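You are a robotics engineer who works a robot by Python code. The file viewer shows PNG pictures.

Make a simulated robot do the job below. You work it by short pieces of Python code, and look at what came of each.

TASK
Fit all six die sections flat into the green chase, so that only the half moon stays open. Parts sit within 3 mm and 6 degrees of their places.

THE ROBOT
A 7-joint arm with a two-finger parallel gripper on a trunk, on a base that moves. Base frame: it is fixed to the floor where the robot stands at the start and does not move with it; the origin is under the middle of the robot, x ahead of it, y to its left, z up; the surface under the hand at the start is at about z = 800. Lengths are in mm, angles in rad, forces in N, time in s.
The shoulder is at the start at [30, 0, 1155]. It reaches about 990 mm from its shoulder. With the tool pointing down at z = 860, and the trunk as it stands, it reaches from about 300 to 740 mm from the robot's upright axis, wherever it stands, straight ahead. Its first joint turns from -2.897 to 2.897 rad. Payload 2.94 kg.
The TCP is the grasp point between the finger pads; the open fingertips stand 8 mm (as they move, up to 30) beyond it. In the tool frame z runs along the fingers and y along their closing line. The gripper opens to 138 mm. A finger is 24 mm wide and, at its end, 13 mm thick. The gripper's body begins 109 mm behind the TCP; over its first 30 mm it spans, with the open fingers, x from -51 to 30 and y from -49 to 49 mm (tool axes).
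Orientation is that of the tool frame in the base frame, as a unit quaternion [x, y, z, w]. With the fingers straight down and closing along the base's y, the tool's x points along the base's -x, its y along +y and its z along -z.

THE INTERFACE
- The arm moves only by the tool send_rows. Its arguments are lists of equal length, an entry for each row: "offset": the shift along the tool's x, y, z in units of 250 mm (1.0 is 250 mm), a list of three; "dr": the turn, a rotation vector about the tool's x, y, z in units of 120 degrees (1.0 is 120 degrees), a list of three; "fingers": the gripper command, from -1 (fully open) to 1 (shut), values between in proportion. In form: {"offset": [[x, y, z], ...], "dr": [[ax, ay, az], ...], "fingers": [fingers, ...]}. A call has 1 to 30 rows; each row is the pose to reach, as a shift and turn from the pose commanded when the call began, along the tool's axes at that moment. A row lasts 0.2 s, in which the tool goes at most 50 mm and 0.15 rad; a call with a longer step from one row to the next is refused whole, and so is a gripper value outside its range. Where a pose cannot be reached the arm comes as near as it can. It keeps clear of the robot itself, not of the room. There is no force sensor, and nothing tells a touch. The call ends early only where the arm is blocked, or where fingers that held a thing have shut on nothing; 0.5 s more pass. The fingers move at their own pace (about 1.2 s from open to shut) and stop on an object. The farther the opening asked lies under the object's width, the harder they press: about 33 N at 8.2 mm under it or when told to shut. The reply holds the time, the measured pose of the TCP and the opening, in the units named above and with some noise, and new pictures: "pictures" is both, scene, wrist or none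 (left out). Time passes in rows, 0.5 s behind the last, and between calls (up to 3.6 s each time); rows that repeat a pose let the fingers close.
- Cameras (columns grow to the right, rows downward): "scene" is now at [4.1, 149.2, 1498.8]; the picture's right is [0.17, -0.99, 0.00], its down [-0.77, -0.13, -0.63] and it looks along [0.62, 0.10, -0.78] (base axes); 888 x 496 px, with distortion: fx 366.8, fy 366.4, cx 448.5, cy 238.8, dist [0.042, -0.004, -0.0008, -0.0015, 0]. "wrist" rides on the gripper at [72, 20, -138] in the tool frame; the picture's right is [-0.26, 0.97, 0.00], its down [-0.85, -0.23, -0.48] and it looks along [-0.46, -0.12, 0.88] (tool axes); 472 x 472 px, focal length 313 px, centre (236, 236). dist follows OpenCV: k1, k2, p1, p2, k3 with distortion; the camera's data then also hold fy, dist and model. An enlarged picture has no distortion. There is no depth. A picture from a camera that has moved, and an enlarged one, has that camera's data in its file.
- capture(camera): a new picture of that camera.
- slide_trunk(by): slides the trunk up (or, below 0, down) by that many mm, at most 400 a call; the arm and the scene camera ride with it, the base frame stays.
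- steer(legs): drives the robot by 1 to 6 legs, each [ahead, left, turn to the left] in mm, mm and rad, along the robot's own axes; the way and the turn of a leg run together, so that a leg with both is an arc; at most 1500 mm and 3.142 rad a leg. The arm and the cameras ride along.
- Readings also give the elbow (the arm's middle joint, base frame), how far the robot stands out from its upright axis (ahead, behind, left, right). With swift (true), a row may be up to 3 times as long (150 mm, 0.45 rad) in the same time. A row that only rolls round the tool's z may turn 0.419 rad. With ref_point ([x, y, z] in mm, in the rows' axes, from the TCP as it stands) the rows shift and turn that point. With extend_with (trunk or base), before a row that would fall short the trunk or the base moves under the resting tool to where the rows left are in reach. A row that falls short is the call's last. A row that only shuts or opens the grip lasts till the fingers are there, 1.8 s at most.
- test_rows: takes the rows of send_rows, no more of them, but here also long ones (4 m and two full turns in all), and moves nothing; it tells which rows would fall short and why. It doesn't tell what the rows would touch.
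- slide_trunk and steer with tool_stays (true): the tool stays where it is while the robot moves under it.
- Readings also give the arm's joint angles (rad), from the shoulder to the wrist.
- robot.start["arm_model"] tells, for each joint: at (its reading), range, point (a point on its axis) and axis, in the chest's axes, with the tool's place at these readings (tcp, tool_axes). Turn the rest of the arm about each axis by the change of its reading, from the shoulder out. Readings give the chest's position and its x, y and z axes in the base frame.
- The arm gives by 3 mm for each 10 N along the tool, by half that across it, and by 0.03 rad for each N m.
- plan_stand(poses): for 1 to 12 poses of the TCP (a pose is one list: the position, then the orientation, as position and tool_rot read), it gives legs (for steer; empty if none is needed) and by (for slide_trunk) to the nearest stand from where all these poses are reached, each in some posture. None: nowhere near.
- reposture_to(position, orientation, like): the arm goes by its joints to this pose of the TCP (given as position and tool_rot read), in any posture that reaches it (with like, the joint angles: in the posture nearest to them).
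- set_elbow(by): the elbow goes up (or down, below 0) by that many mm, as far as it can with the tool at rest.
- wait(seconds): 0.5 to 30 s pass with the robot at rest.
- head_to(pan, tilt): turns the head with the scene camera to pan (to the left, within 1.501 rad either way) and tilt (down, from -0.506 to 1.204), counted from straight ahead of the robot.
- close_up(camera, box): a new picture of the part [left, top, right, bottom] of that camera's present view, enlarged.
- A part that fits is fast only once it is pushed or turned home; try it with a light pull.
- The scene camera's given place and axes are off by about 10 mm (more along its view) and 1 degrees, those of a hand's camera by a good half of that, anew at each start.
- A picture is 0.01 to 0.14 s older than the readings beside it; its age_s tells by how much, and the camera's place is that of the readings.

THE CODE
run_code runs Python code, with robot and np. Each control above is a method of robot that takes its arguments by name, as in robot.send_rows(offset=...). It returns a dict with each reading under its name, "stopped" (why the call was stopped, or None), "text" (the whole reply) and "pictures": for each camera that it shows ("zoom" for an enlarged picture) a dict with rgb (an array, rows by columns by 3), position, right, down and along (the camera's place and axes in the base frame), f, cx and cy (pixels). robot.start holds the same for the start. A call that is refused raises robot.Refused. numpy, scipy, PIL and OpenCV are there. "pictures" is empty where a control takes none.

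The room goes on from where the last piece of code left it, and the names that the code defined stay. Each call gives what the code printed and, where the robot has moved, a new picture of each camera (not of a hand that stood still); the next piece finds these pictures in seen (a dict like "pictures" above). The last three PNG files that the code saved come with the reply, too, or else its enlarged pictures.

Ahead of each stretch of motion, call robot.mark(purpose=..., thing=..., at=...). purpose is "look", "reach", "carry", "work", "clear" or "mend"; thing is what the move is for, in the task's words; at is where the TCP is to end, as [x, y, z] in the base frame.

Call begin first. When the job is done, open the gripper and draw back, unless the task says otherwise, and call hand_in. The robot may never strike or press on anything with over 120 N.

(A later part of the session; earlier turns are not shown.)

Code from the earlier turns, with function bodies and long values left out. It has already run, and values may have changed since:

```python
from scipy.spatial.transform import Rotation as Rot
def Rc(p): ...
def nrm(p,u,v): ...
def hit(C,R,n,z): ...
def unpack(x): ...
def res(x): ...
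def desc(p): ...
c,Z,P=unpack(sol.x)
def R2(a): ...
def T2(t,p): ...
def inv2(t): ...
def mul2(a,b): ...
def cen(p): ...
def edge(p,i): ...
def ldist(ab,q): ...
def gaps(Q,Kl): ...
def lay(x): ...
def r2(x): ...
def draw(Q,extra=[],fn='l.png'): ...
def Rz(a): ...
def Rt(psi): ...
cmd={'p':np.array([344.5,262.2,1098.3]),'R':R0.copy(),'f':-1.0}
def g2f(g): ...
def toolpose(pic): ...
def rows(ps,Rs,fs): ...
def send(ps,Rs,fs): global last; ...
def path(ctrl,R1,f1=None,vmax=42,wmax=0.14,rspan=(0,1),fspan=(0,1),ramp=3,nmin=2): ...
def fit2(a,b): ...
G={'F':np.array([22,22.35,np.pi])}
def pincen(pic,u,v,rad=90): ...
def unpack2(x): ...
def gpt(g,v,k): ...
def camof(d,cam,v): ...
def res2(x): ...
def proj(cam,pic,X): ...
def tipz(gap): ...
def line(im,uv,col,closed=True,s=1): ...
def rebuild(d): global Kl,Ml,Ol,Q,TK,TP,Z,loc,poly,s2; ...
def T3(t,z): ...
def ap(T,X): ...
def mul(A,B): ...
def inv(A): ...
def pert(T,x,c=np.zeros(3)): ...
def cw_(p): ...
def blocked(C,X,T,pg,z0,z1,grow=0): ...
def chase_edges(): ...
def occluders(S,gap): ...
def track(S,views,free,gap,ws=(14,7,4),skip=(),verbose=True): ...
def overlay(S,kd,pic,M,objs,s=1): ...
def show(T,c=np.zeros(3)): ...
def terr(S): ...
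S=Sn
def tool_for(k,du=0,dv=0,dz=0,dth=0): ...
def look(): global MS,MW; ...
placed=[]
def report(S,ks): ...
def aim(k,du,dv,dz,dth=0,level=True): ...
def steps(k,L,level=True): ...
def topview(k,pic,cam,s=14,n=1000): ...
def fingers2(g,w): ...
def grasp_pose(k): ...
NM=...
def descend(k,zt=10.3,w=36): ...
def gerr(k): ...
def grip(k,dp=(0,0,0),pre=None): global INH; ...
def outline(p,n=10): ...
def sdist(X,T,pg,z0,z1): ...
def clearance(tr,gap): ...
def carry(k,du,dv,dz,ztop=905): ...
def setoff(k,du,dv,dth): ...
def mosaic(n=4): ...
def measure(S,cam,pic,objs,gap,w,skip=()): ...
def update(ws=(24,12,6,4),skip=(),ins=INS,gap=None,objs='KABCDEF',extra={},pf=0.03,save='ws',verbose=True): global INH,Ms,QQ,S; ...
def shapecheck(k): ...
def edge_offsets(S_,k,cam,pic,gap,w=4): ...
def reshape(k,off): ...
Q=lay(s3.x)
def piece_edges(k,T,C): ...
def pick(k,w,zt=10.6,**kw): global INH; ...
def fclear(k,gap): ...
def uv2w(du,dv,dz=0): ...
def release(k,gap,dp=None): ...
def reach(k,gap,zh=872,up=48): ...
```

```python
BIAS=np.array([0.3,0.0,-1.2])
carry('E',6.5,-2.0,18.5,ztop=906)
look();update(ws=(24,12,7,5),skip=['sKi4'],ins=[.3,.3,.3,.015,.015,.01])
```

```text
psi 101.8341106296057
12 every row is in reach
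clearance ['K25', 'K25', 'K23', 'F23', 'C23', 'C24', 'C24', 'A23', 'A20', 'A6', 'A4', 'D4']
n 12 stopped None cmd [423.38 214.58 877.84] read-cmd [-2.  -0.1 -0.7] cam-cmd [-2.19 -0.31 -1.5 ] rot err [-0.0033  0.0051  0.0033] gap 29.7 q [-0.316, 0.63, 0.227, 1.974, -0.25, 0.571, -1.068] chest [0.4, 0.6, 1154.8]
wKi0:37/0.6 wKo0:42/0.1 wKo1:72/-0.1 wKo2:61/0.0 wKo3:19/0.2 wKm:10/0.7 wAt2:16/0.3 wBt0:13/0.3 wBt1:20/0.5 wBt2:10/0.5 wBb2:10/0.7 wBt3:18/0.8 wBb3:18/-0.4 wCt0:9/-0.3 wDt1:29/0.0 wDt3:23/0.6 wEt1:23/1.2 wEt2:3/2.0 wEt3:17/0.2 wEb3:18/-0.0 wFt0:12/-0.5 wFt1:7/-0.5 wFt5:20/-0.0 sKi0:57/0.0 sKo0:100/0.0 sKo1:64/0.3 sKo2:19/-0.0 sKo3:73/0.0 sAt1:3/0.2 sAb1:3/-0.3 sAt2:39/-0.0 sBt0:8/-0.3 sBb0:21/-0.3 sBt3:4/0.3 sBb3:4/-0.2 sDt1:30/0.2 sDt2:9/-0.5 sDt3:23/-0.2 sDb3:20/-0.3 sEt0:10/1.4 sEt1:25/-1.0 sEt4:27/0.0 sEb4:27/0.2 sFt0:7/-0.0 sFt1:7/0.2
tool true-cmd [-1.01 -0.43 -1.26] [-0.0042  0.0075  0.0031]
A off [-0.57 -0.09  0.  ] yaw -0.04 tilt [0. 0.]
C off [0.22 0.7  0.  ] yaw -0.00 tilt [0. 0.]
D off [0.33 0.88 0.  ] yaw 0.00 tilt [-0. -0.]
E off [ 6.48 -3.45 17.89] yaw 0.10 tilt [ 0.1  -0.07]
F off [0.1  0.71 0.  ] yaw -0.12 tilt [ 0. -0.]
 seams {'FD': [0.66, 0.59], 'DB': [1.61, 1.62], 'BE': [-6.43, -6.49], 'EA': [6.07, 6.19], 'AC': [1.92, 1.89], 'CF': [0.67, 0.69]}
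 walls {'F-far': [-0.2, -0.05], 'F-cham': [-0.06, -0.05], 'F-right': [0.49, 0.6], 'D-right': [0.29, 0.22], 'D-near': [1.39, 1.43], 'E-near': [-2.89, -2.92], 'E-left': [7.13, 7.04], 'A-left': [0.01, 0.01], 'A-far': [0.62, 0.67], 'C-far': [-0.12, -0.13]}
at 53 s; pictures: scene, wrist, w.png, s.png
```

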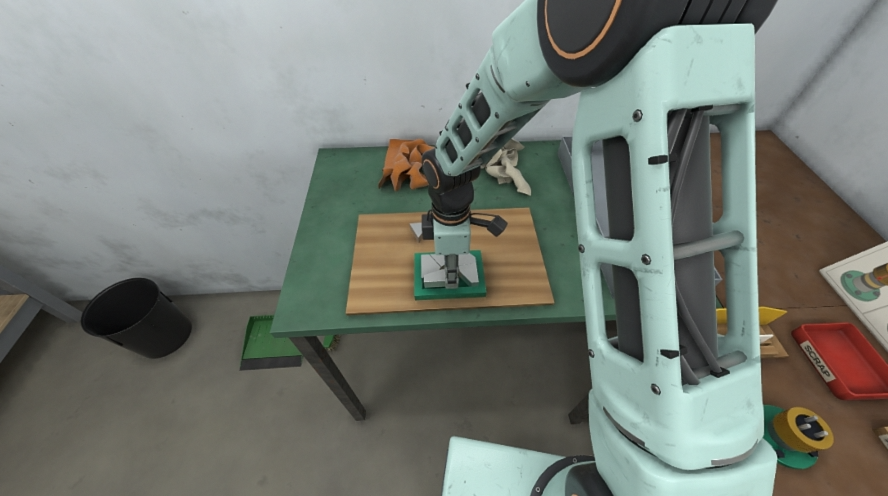

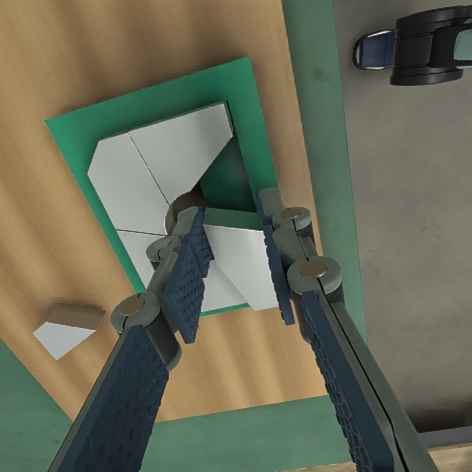

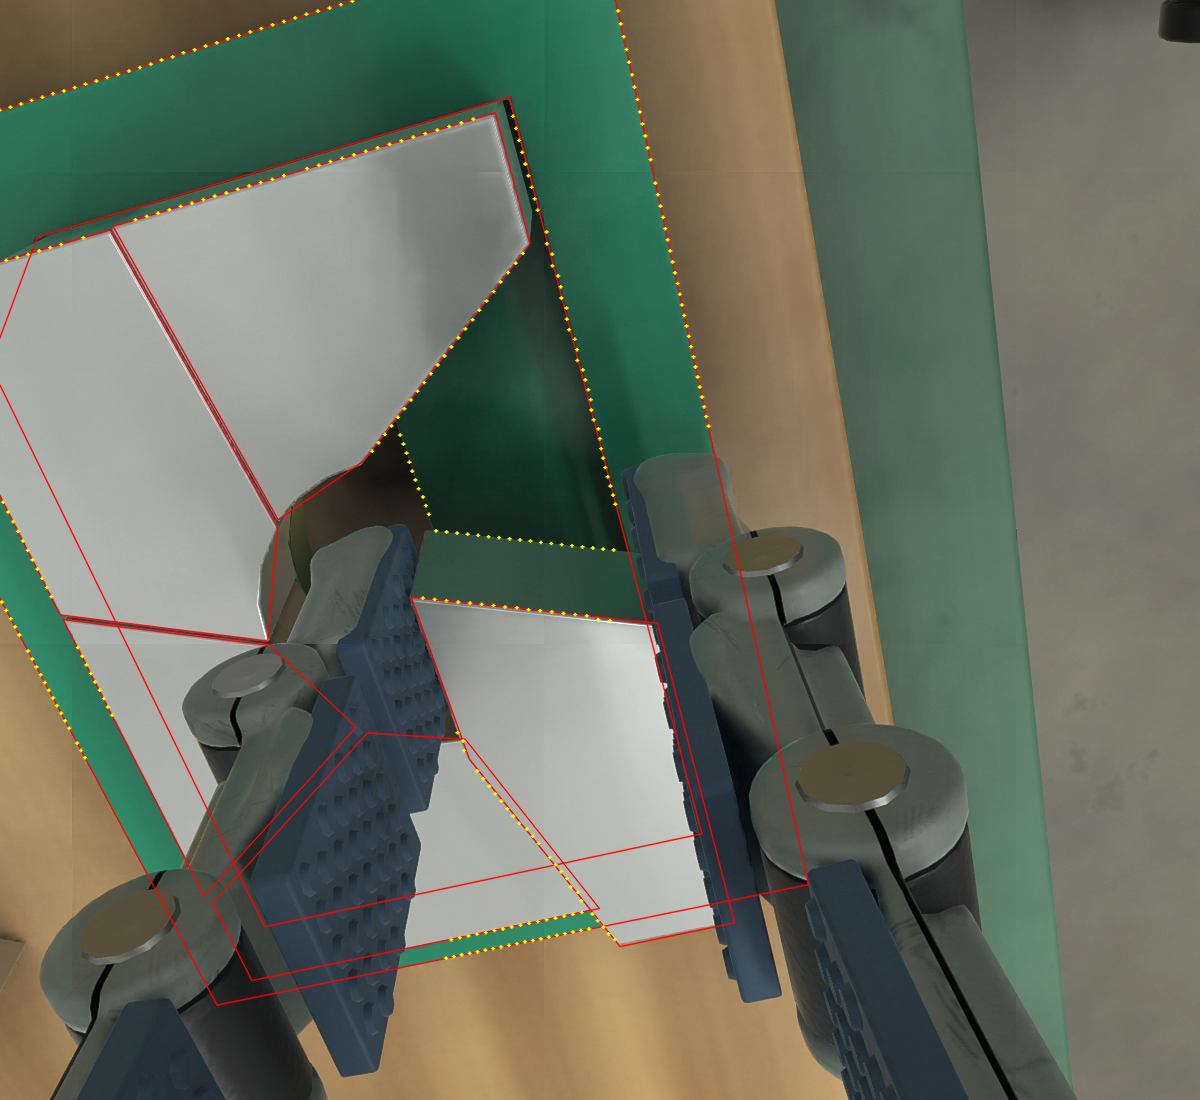

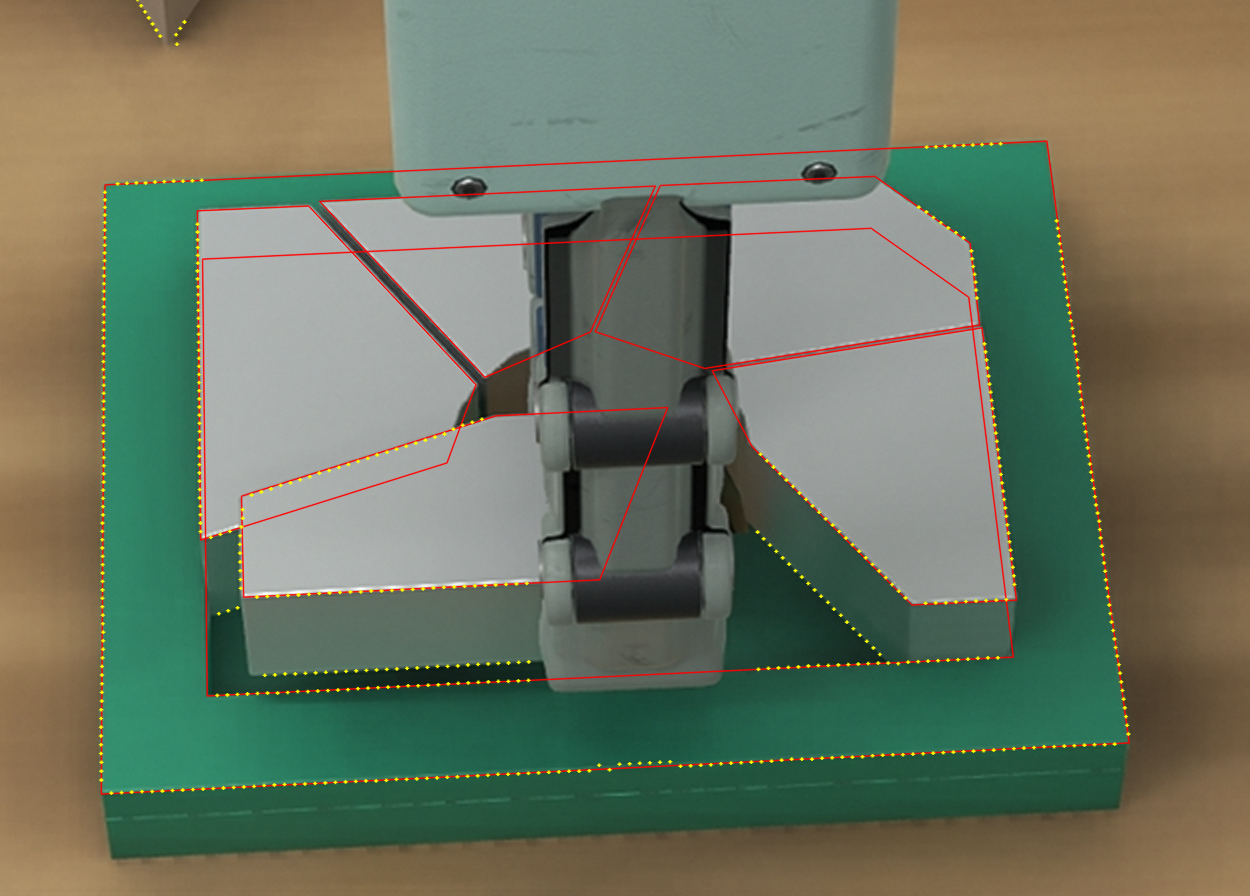

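```python
TI=[.05,.05,.05,.001,.001,.002]
steps('E',[(6.4,-1.8,16.5),(6.3,0.4,14),(6.2,1.2,12),(6.2,1.3,10.8)],level=False)
look();update(ws=(24,12,7,5),skip=['sKi4','sEt1','wEt1'],ins=TI,save='s',verbose=False)
```

```text
n 4 stopped None cmd [427.91 215.86 870.74] read-cmd [-1.7  0.  -2.3] cam-cmd [-1.98  0.26  0.41] rot err [-0.003   0.0058  0.0059] gap 29.7 q [-0.318, 0.654, 0.222, 1.953, -0.255, 0.567, -1.068] chest [0.2, 0.4, 1154.8]
tool true-cmd [ 0.11 -0.   -1.33] [-0.0037  0.0078  0.0058]
A off [-0.57 -0.09  0.  ] yaw -0.04 tilt [0. 0.]
C off [0.22 0.7  0.  ] yaw -0.01 tilt [0. 0.]
D off [0.32 0.87 0.  ] yaw 0.01 tilt [-0. -0.]
E off [ 6.    2.41 10.73] yaw 0.15 tilt [ 0.09 -0.04]
F off [0.08 0.69 0.  ] yaw -0.12 tilt [ 0. -0.]
 seams {'FD': [0.65, 0.58], 'DB': [1.59, 1.6], 'BE': [-3.77, -3.85], 'EA': [0.34, 0.49], 'AC': [1.93, 1.89], 'CF': [0.66, 0.68]}
 walls {'F-far': [-0.18, -0.03], 'F-cham': [-0.04, -0.02], 'F-right': [0.51, 0.61], 'D-right': [0.3, 0.23], 'D-near': [1.38, 1.41], 'E-near': [2.99, 2.92], 'E-left': [6.65, 6.55], 'A-left': [-0.0, 0.0], 'A-far': [0.61, 0.66], 'C-far': [-0.12, -0.12]}
at 54 s; pictures: scene, wrist, s.png
```

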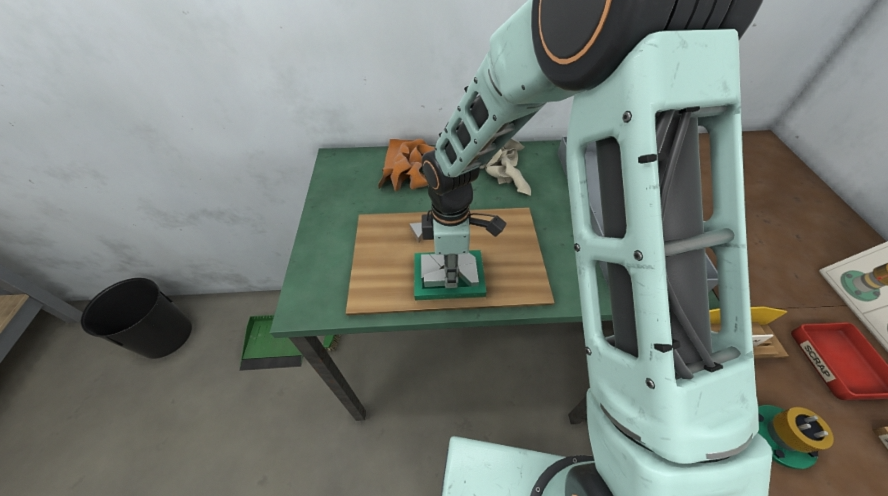

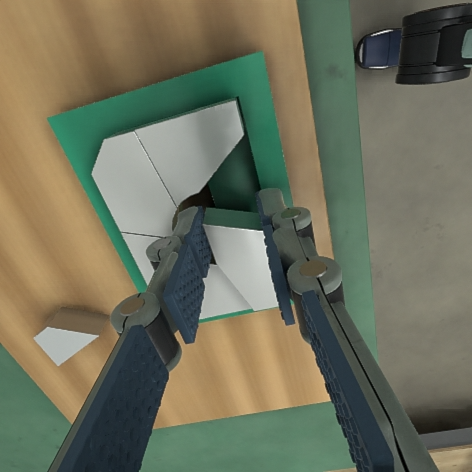

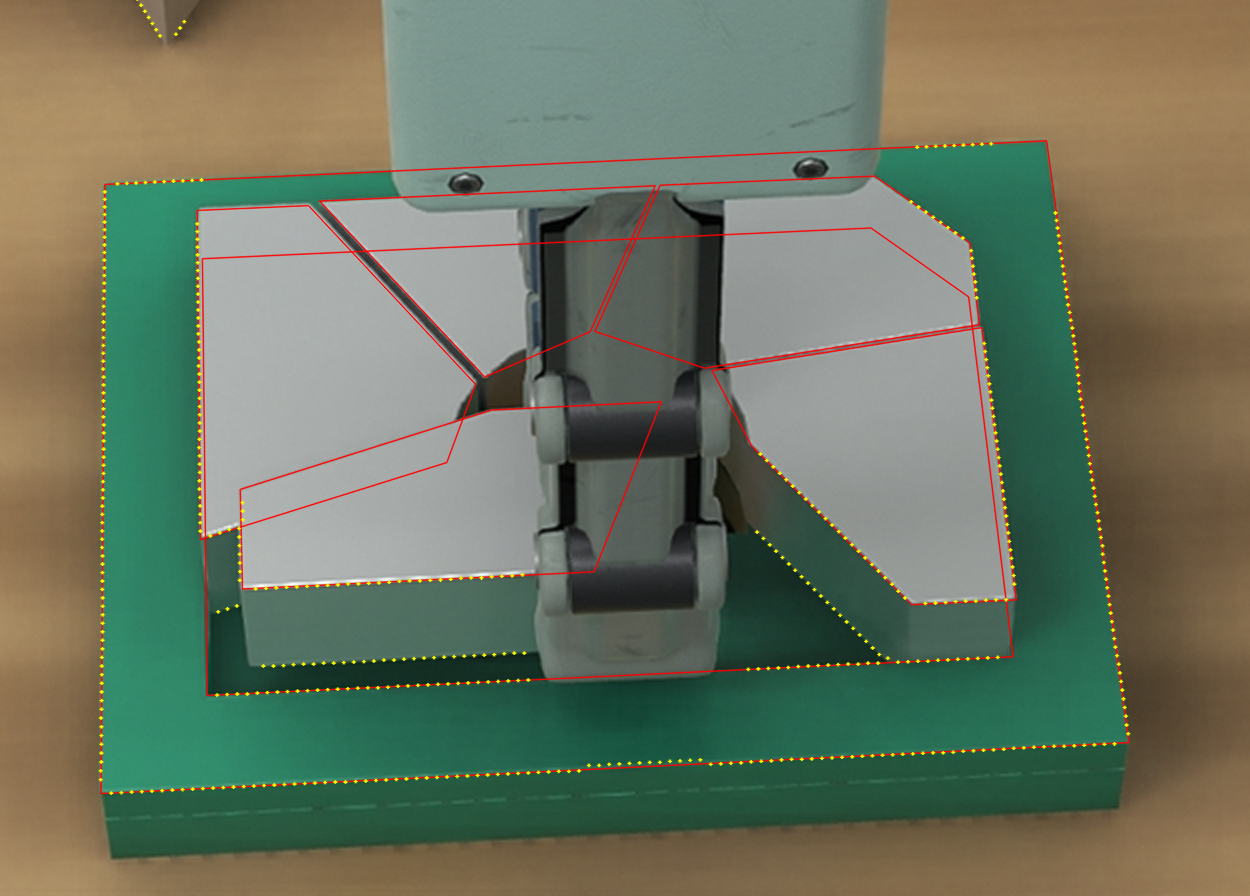

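```python
steps('E',[(6.0,1.7,8.8),(5.4,1.0,6),(3.4,0.4,4.2),(1.2,0.1,3.3),(0.2,0.0,2.9)],level=False)
look();update(ws=(24,12,7,5),skip=['sKi4','sEt1','wEt1'],ins=TI,save='s',verbose=False,extra={'A':[.3,.3,1e-3,1e-5,1e-5,.005]})
```

```text
n 5 stopped None cmd [424.25 220.99 862.91] read-cmd [-0.3 -0.2 -0.3] cam-cmd [-1.53 -0.72 -0.58] rot err [ 0.0041 -0.0033 -0.0001] gap 29.7 q [-0.335, 0.665, 0.215, 1.967, -0.258, 0.531, -1.044] chest [0.3, 0.5, 1154.8]
tool true-cmd [-0.   -0.78 -1.59] [ 0.0042  0.0006 -0.0003]
A off [-0.65 -0.09  0.  ] yaw -0.07 tilt [0. 0.]
C off [0.22 0.69 0.  ] yaw -0.01 tilt [0. 0.]
D off [0.31 0.86 0.  ] yaw 0.01 tilt [-0. -0.]
E off [0.68 0.21 2.78] yaw -0.37 tilt [0.59 0.32]
F off [0.07 0.69 0.  ] yaw -0.12 tilt [ 0. -0.]
 seams {'FD': [0.66, 0.59], 'DB': [1.58, 1.59], 'BE': [0.1, 0.3], 'EA': [0.93, 0.75], 'AC': [1.99, 1.93], 'CF': [0.65, 0.67]}
 walls {'F-far': [-0.17, -0.03], 'F-cham': [-0.03, -0.02], 'F-right': [0.52, 0.62], 'D-right': [0.31, 0.24], 'D-near': [1.36, 1.4], 'E-near': [0.6, 0.99], 'E-left': [1.21, 1.27], 'A-left': [-0.09, -0.05], 'A-far': [0.6, 0.66], 'C-far': [-0.11, -0.11]}
at 55 s; pictures: scene, wrist, s.png
```

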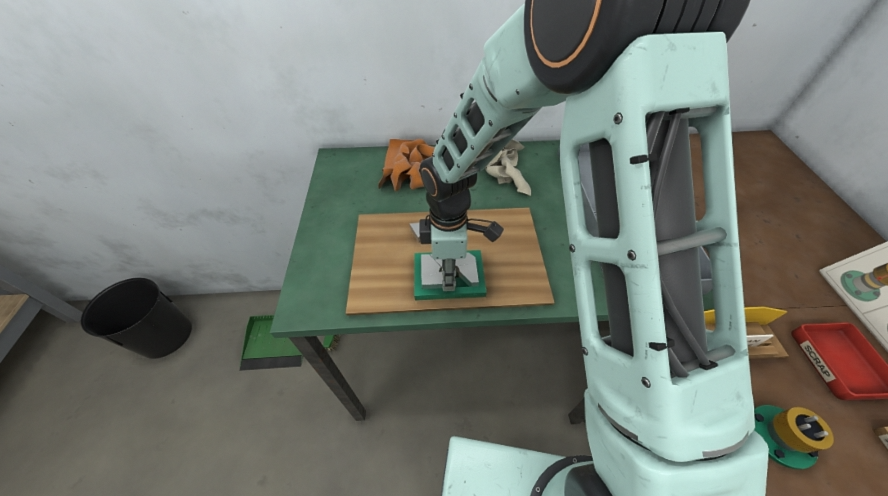

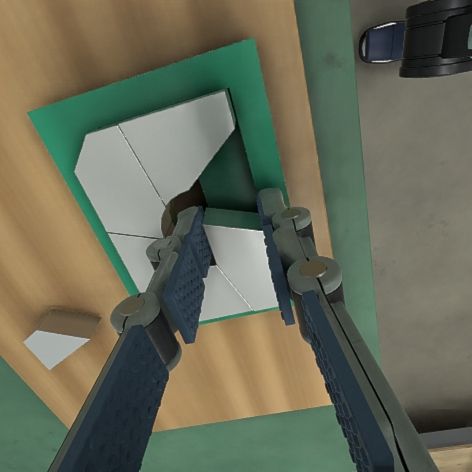

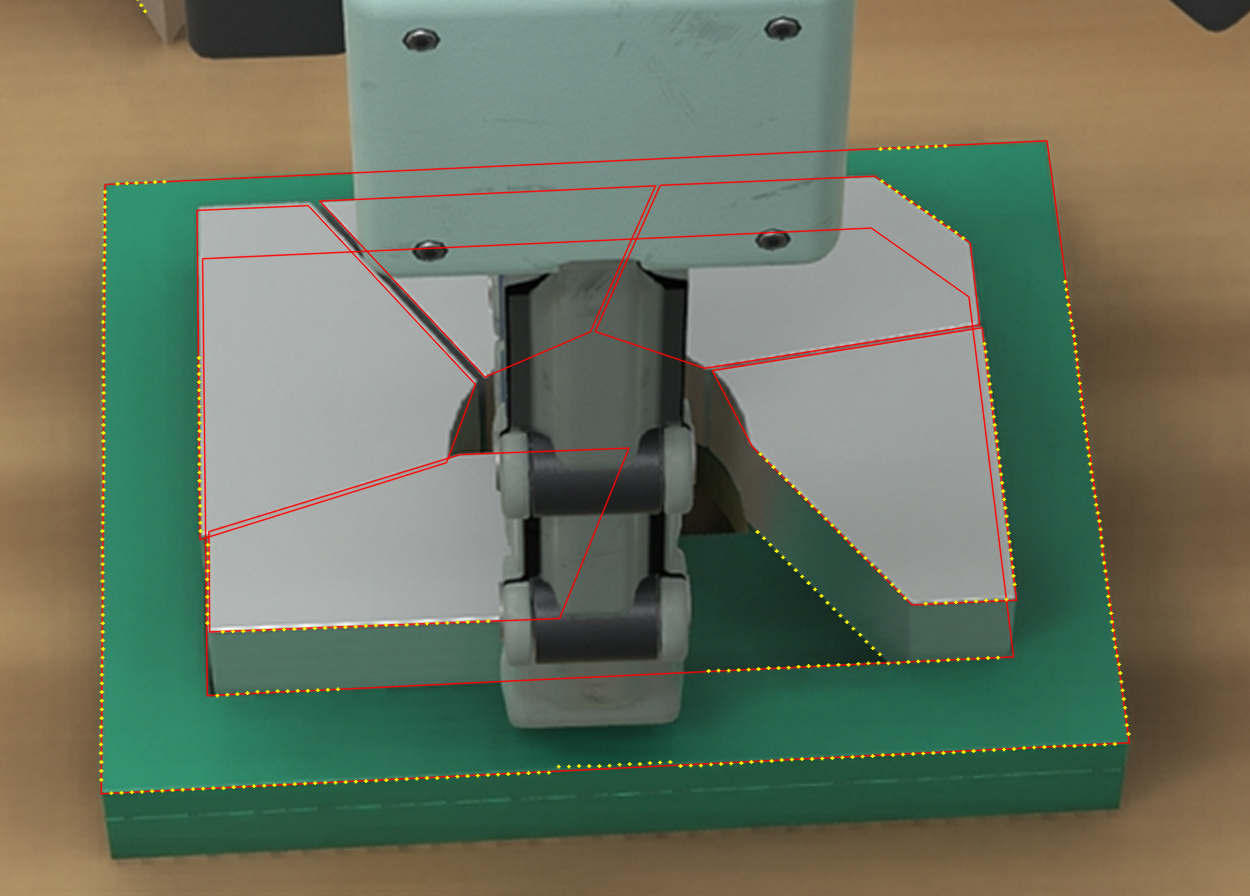

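```python
setoff('A',-.55,.45,0)
steps('E',[(-0.5,0.3,2.1,0),(-1.0,0.3,1.1,0)],level=False)
look();update(ws=(24,12,7,5),skip=['sKi4','sEt1','wEt1'],ins=TI,save='ws',verbose=False)
def fing(gap):
    T=mul(inv(S['K']),S['T'])
    for p in fingers2(np.zeros(3),gap):
        X=ap(T,np.c_[p,np.full(4,30)]);print(X.round(1).tolist(),'r',np.linalg.norm(X[:,:2]-[0,-10.0],axis=1).round(1))
fing(35)
```

```text
n 2 stopped None cmd [424.14 222.69 861.23] read-cmd [-0.2 -1.4 -0.5] cam-cmd [-0.33 -0.14  0.9 ] rot err [ 0.0016 -0.0019  0.0004] gap 29.7 q [-0.339, 0.668, 0.213, 1.962, -0.262, 0.534, -1.045] chest [0.2, 0.3, 1154.8]
tool true-cmd [ 0.57 -1.25 -0.14] [0.0005 0.0009 0.002 ]
A off [-0.57  0.45  0.  ] yaw -0.01 tilt [-0.  0.]
C off [0.22 0.68 0.  ] yaw -0.01 tilt [0. 0.]
D off [0.3  0.85 0.  ] yaw 0.01 tilt [-0. -0.]
E off [-0.3   0.66  2.46] yaw 0.10 tilt [0.52 0.13]
F off [0.07 0.68 0.  ] yaw -0.11 tilt [ 0. -0.]
 seams {'FD': [0.66, 0.59], 'DB': [1.57, 1.58], 'BE': [1.39, 1.34], 'EA': [0.63, 0.74], 'AC': [1.59, 1.58], 'CF': [0.65, 0.67]}
 walls {'F-far': [-0.16, -0.02], 'F-cham': [-0.02, -0.01], 'F-right': [0.52, 0.63], 'D-right': [0.32, 0.25], 'D-near': [1.36, 1.39], 'E-near': [1.22, 1.18], 'E-left': [0.35, 0.26], 'A-left': [0.02, -0.01], 'A-far': [0.08, 0.12], 'C-far': [-0.11, -0.1]}
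[[8.4, -41.7, 10.3], [-15.6, -41.6, 10.3], [-15.7, -54.6, 10.3], [8.3, -54.7, 10.3]] r [32.8 35.2 47.3 45.5]
[[8.6, -6.7, 10.2], [-15.4, -6.6, 10.3], [-15.4, 6.4, 10.2], [8.6, 6.3, 10.2]] r [ 9.2 15.8 22.5 18.4]
at 56 s; pictures: scene, wrist, w.png, s.png
```

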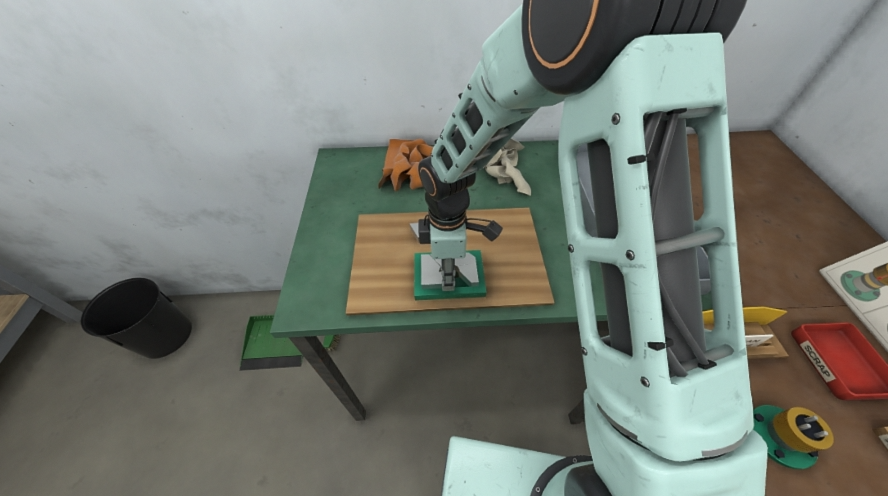

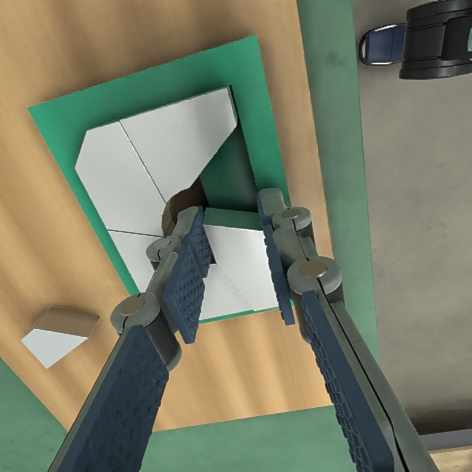

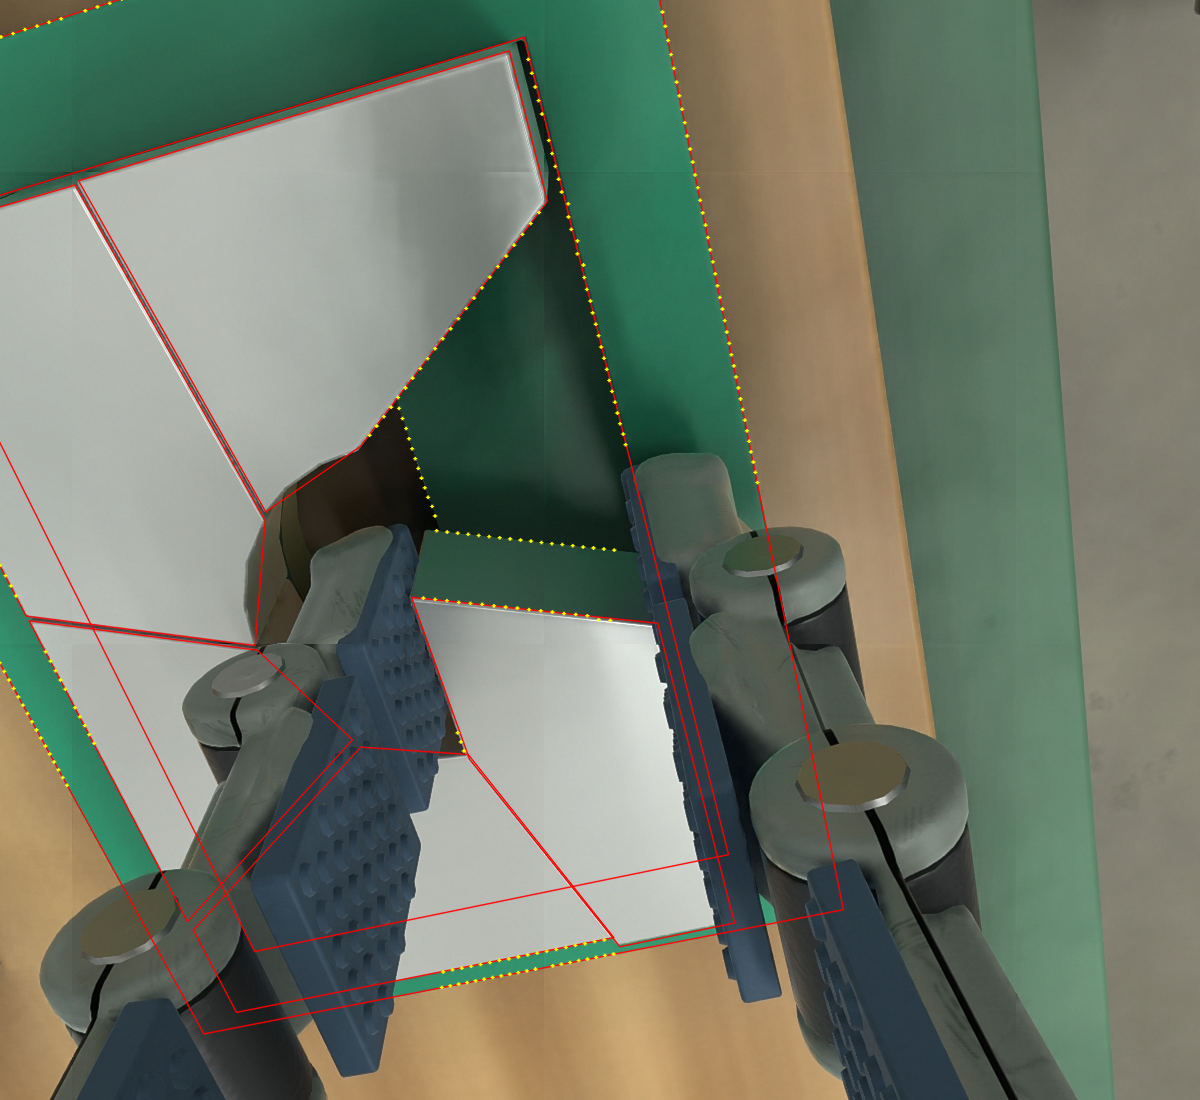

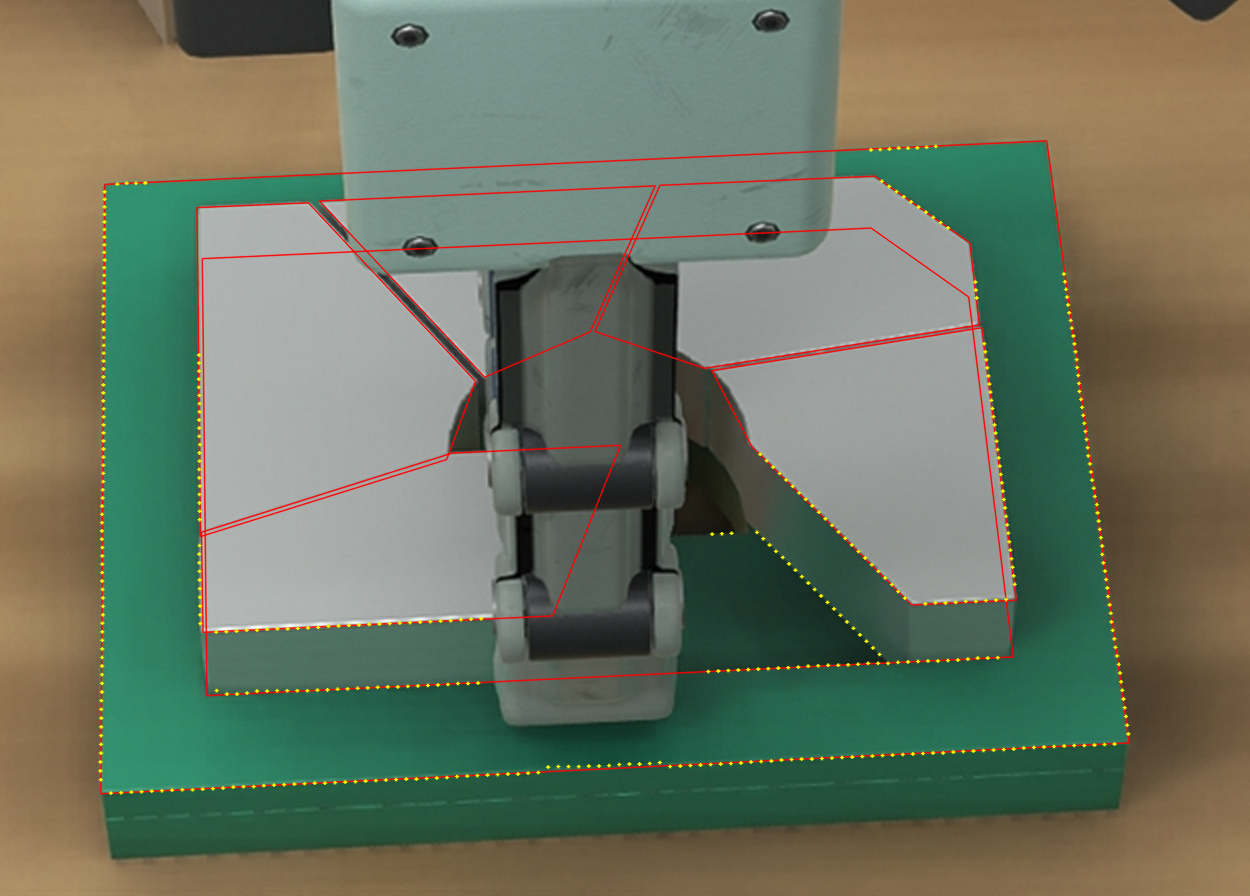

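```python
send([cmd['p']+uv2w(0,-0.5,-1.5)],[cmd['R']],[cmd['f']])
look();update(ws=(24,12,7,5),skip=['sKi4','sEt1','wEt1'],ins=TI,save='s',verbose=False);fing(34.5)
```

```text
n 1 stopped None cmd [423.66 222.58 859.73] read-cmd [ 0.2 -1.5  0.5] cam-cmd [ 0.48 -1.78  1.49] rot err [ 0.0027 -0.0031  0.0009] gap 29.7 q [-0.337, 0.67, 0.215, 1.965, -0.264, 0.529, -1.045] chest [0.3, -0.0, 1154.8]
tool true-cmd [ 0.7  -1.24  0.2 ] [ 0.0016 -0.0003  0.0015]
A off [-0.58  0.45  0.  ] yaw -0.02 tilt [-0.  0.]
C off [0.22 0.68 0.  ] yaw -0.01 tilt [0. 0.]
D off [0.3  0.84 0.  ] yaw 0.01 tilt [-0. -0.]
E off [-0.32  0.38  1.32] yaw 0.04 tilt [0.6  0.18]
F off [0.06 0.68 0.  ] yaw -0.11 tilt [ 0. -0.]
 seams {'FD': [0.66, 0.6], 'DB': [1.56, 1.57], 'BE': [1.27, 1.26], 'EA': [0.91, 0.98], 'AC': [1.6, 1.59], 'CF': [0.65, 0.66]}
 walls {'F-far': [-0.16, -0.02], 'F-cham': [-0.01, -0.0], 'F-right': [0.53, 0.63], 'D-right': [0.32, 0.25], 'D-near': [1.35, 1.39], 'E-near': [0.91, 0.93], 'E-left': [0.31, 0.25], 'A-left': [0.0, -0.02], 'A-far': [0.08, 0.12], 'C-far': [-0.1, -0.1]}
[[8.4, -41.8, 9.1], [-15.6, -41.6, 9.1], [-15.7, -54.6, 9.1], [8.3, -54.8, 9.1]] r [32.9 35.3 47.3 45.5]
[[8.6, -7.3, 9.1], [-15.4, -7.1, 9.1], [-15.4, 5.9, 9.1], [8.6, 5.7, 9.1]] r [ 9.  15.7 22.1 17.9]
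at 56 s; pictures: scene, wrist, s.png
```

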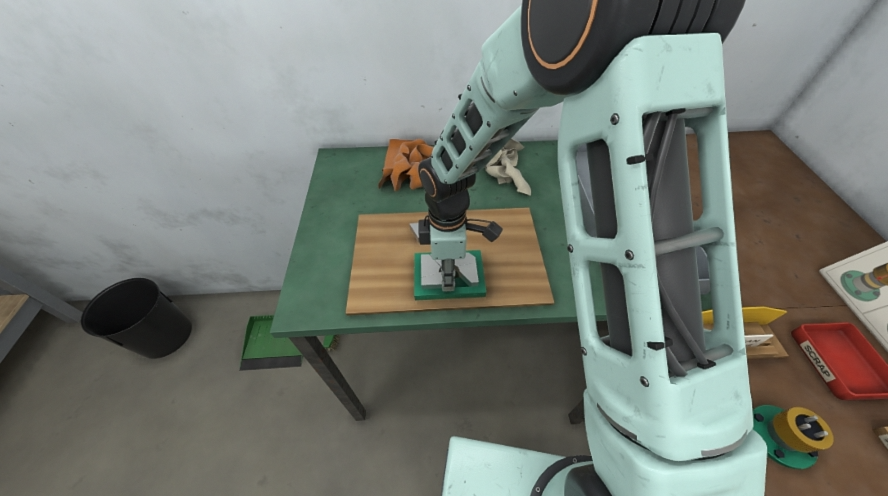

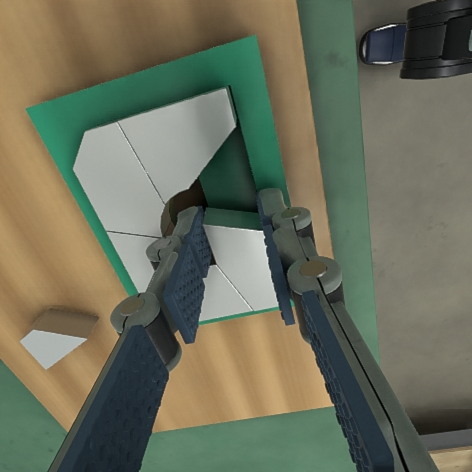

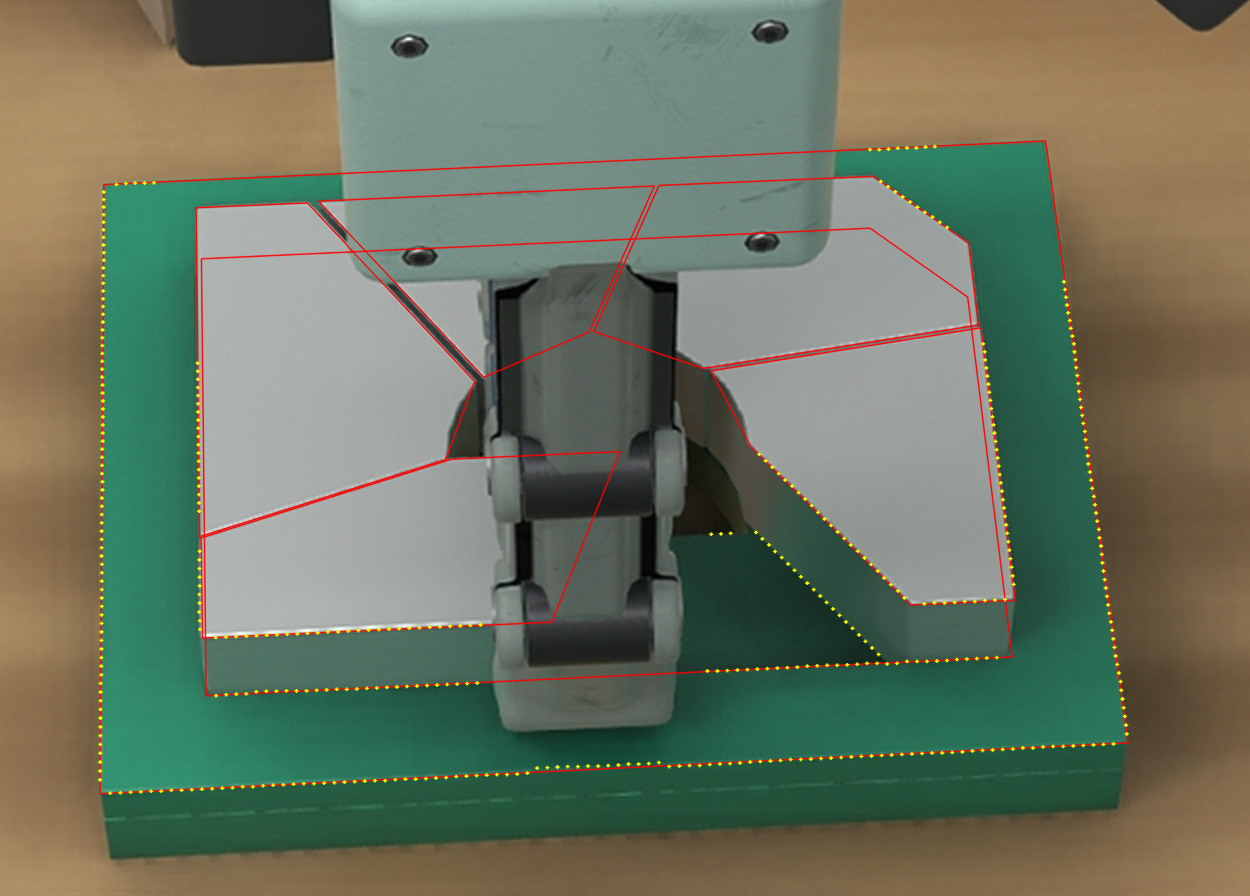

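```python
release('E',34.5,(-0.3,-1.0,-0.7))
setoff('E',-.4,-.3,0)
look();update(ws=(24,12,7,5),skip=['sKi4','sEt1','wEt1'],extra={'E':[.5,.5,.3,.003,.003,.01]},save='ws');fing(last['finger_gap'])
```

```text
n 2 stopped None cmd [422.61 222.66 859.03] read-cmd [-0.6  1.1  1. ] cam-cmd [-0.82  0.42  1.31] rot err [ 0.0004 -0.003   0.0015] gap 35.0 q [-0.344, 0.672, 0.211, 1.965, -0.265, 0.527, -1.038] chest [0.1, 0.2, 1154.8]
wKi0:39/-0.5 wKo0:45/0.0 wKo1:72/0.0 wKo2:64/0.0 wKo3:31/0.3 wKm:12/0.5 wAt2:18/0.5 wBt0:14/0.0 wBt1:20/0.7 wBt2:10/0.5 wBb2:10/0.7 wBt3:19/0.8 wBb3:19/-0.5 wCt0:10/-0.2 wDt3:23/0.2 wEt0:7/0.6 wEt2:14/0.4 wEt3:19/0.5 wEb3:19/0.0 wFt0:12/-0.3 wFt5:20/0.1 sKi0:46/-0.0 sKo0:83/-0.0 sKo1:54/0.4 sKo2:11/0.3 sKo3:73/0.0 sKm:4/0.5 sAt2:18/-0.0 sBb0:8/-0.5 sDt1:30/0.2 sDt2:9/-0.5 sDt3:23/-0.2 sDb3:20/-0.5 sEt0:10/0.5 sEt4:26/0.2 sFt0:8/-0.0
tool true-cmd [ 0.67  0.46 -0.05] [ 0.0014 -0.0016  0.002 ]
A off [-0.59  0.45  0.  ] yaw -0.03 tilt [-0.  0.]
C off [0.22 0.67 0.  ] yaw -0.02 tilt [0. 0.]
D off [0.3  0.84 0.  ] yaw 0.01 tilt [-0. -0.]
E off [-0.48  0.24  0.01] yaw -0.04 tilt [-0.01  0.18]
F off [0.05 0.68 0.  ] yaw -0.10 tilt [ 0. -0.]
 seams {'FD': [0.66, 0.6], 'DB': [1.56, 1.58], 'BE': [1.33, 1.36], 'EA': [1.01, 1.02], 'AC': [1.61, 1.59], 'CF': [0.64, 0.65]}
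 walls {'F-far': [-0.16, -0.03], 'F-cham': [-0.01, -0.0], 'F-right': [0.54, 0.64], 'D-right': [0.32, 0.24], 'D-near': [1.35, 1.39], 'E-near': [0.75, 0.84], 'E-left': [0.13, 0.09], 'A-left': [-0.01, -0.03], 'A-far': [0.07, 0.12], 'C-far': [-0.1, -0.09]}
[[6.4, -42.7, 8.1], [-17.6, -42.5, 8.1], [-17.7, -55.5, 8.1], [6.3, -55.7, 8.1]] r [33.3 37.  48.8 46.1]
[[6.6, -7.7, 8.2], [-17.4, -7.5, 8.2], [-17.3, 5.5, 8.2], [6.7, 5.3, 8.2]] r [ 7.  17.6 23.2 16.7]
at 57 s; pictures: scene, wrist, w.png, s.png
```

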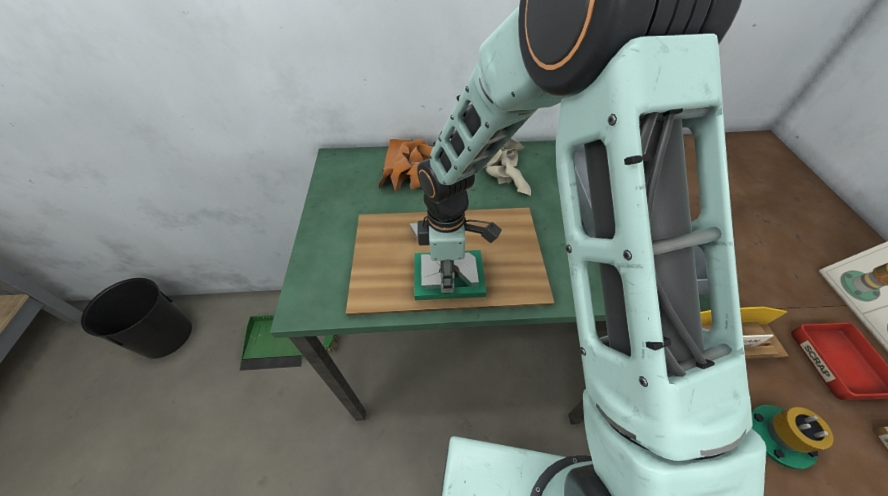

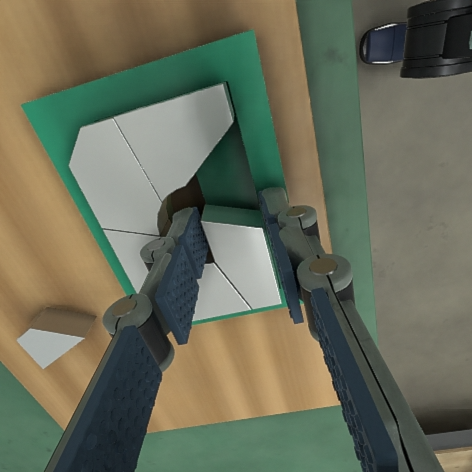

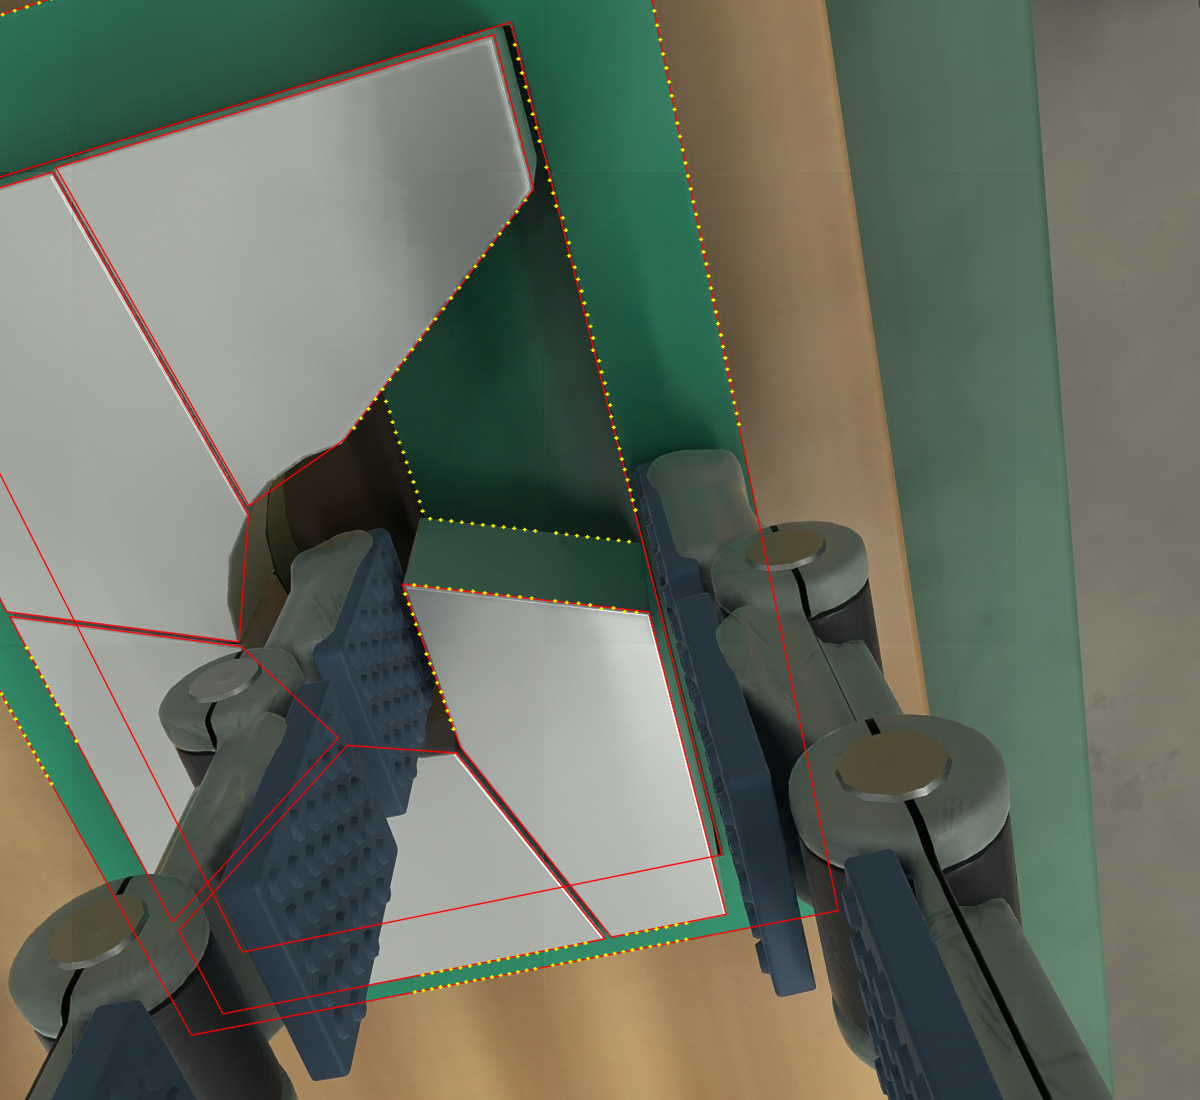

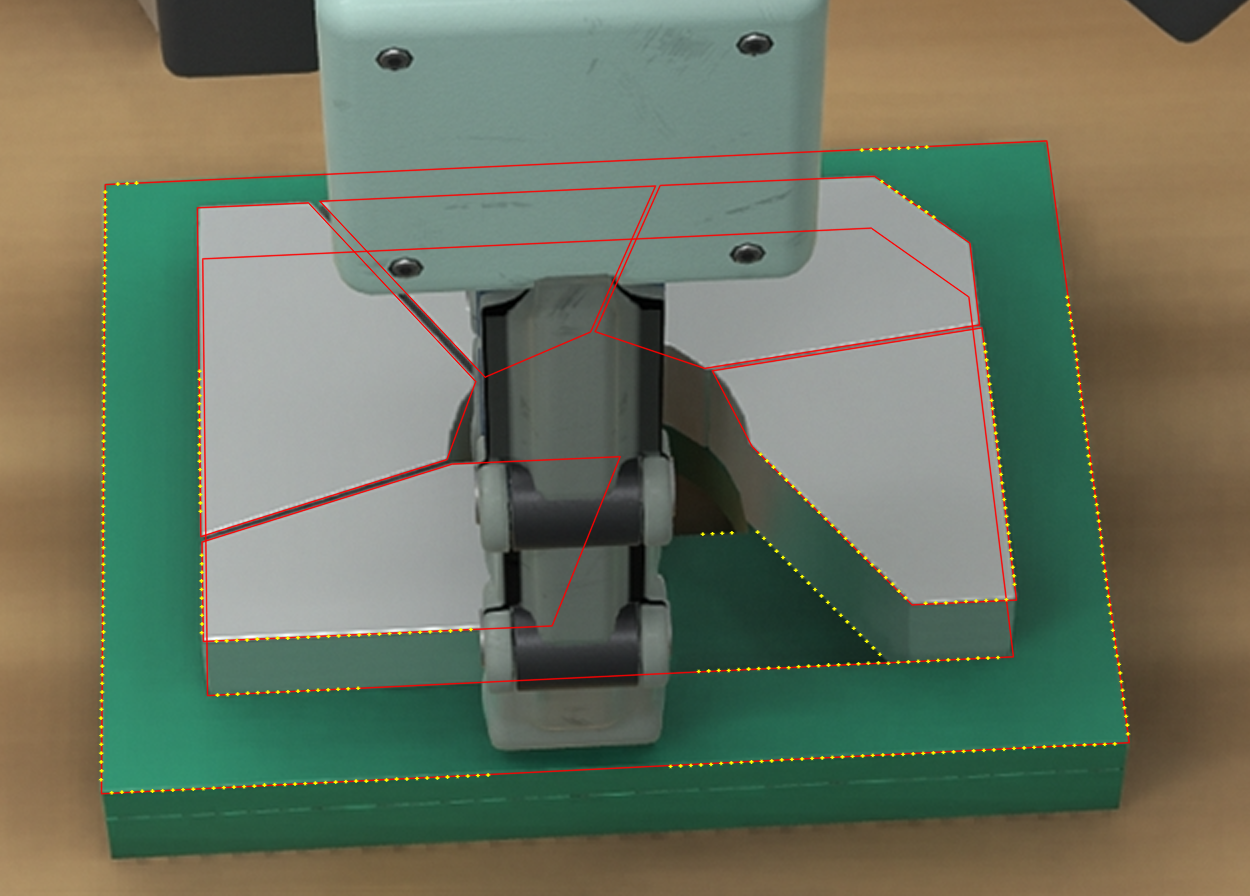

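```python
setoff('E',-.48,.24,-.04)
G['B']=np.array([4.8,(Q['B'][1,1]+Q['B'][2,1])/2,np.pi]);print(fclear('B',48))
p,psi=grasp_pose('B');print(np.degrees(psi));zh=868;p00=cmd['p'].copy()
pre=[p00+uv2w(2.8,0.2,1.5),p00+uv2w(4.2,0.3,8)]
cmd['p']=pre[-1];p0=pre[-1]
ps,Rs,fs=path([p0+[0,0,14],p0+[0,0,42],[p[0],p[1],zh+42],[p[0],p[1],zh+12],[p[0],p[1],zh]],Rt(psi),g2f(48),rspan=(.2,.8),fspan=(.35,.75),vmax=30)
cmd['p']=p00
tr=(pre+ps,[cmd['R']]*2+Rs,[cmd['f']]*2+fs)
t=robot.test_rows(**rows(*tr))['text'];print(len(tr[0]),t,[(q-p00).round(1).tolist() for q in tr[0][:5]],[round(Rot.from_matrix(R@cmd['R'].T).magnitude(),3) for R in tr[1][:5]]);assert 'every row' in t
robot.mark(purpose='reach',thing=NM['B'],at=[p[0],p[1],Z['b']+42]);send(*tr)
look();update(ws=(24,12,7,5),skip=['sKi4'],extra={'B':[.3,.3,1e-3,1e-5,1e-5,.005]});gerr('B');shapecheck('B')
```

```text
{'A': np.float64(72.8), 'C': np.float64(72.7), 'D': np.float64(122.9), 'E': np.float64(140.3), 'F': np.float64(98.5), 'K': np.float64(57.2)}
37.614219034907265
15 every row is in reach [[0.8, -2.7, 1.5], [1.2, -4.0, 8.0], [1.2, -4.0, 17.9], [1.2, -4.0, 32.5], [3.4, -2.5, 40.4]] [0.0, 0.0, 0.0, 0.035, 0.174]
n 15 stopped None cmd [570.52 321.57 868.  ] read-cmd [-1.4  1.2 -1. ] cam-cmd [-1.93  0.26  0.98] rot err [-0.0012 -0.003  -0.0016] gap 46.8 q [-0.545, 1.014, -0.009, 1.185, 0.007, 0.941, -0.119] chest [0.2, 0.4, 1154.8]
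wKo2:65/-0.0 wKo3:11/-0.5 wBt1:20/0.0 wBt2:10/-0.1 wBt3:22/0.2 sKi0:59/0.0 sKo0:100/0.0 sKo1:73/0.2 sKo2:100/0.2 sKo3:73/0.2 sKm:12/0.3 sAt2:37/0.0 sAt3:10/0.5 sBt0:8/0.2 sBb0:22/0.2 sBt3:8/-0.8 sBb3:21/-1.1 sCt0:32/0.0 sDt1:30/0.3 sDt2:9/-0.5 sDt3:23/-0.0 sDb3:20/-0.3 sEt0:10/0.4 sEt2:15/0.5 sEt3:20/0.2 sEb3:17/0.5 sEt4:33/0.2 sFt0:12/0.0 sFt1:7/0.3 sFt5:20/0.3
tool true-cmd [-2.7   1.28  0.12] [-0.0028 -0.0033  0.0006]
A off [-0.59  0.46  0.  ] yaw -0.03 tilt [-0.  0.]
C off [0.22 0.68 0.  ] yaw -0.02 tilt [0. 0.]
D off [0.31 0.85 0.  ] yaw 0.01 tilt [-0. -0.]
E off [-0.48  0.24  0.  ] yaw -0.04 tilt [ 0. -0.]
F off [0.06 0.68 0.  ] yaw -0.10 tilt [ 0. -0.]
 seams {'FD': [0.66, 0.61], 'DB': [1.57, 1.58], 'BE': [1.33, 1.36], 'EA': [1.02, 1.03], 'AC': [1.61, 1.59], 'CF': [0.64, 0.65]}
 walls {'F-far': [-0.17, -0.03], 'F-cham': [-0.02, -0.01], 'F-right': [0.53, 0.63], 'D-right': [0.31, 0.24], 'D-near': [1.36, 1.39], 'E-near': [0.74, 0.84], 'E-left': [0.13, 0.09], 'A-left': [-0.02, -0.03], 'A-far': [0.07, 0.12], 'C-far': [-0.1, -0.1]}
pad centre in layout [  5.72 -27.77  34.12] want [  4.8        -24.98198046] yaw err [0.24 0.05 0.04]
B t1 outward [-0.04  0.08] sd 0.03
B t2 outward [-0.01 -0.03] sd 0.05
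B t3 outward [ 0.13 -0.01] sd 0.08
at 60 s; pictures: scene, wrist, w.png, s.png
```

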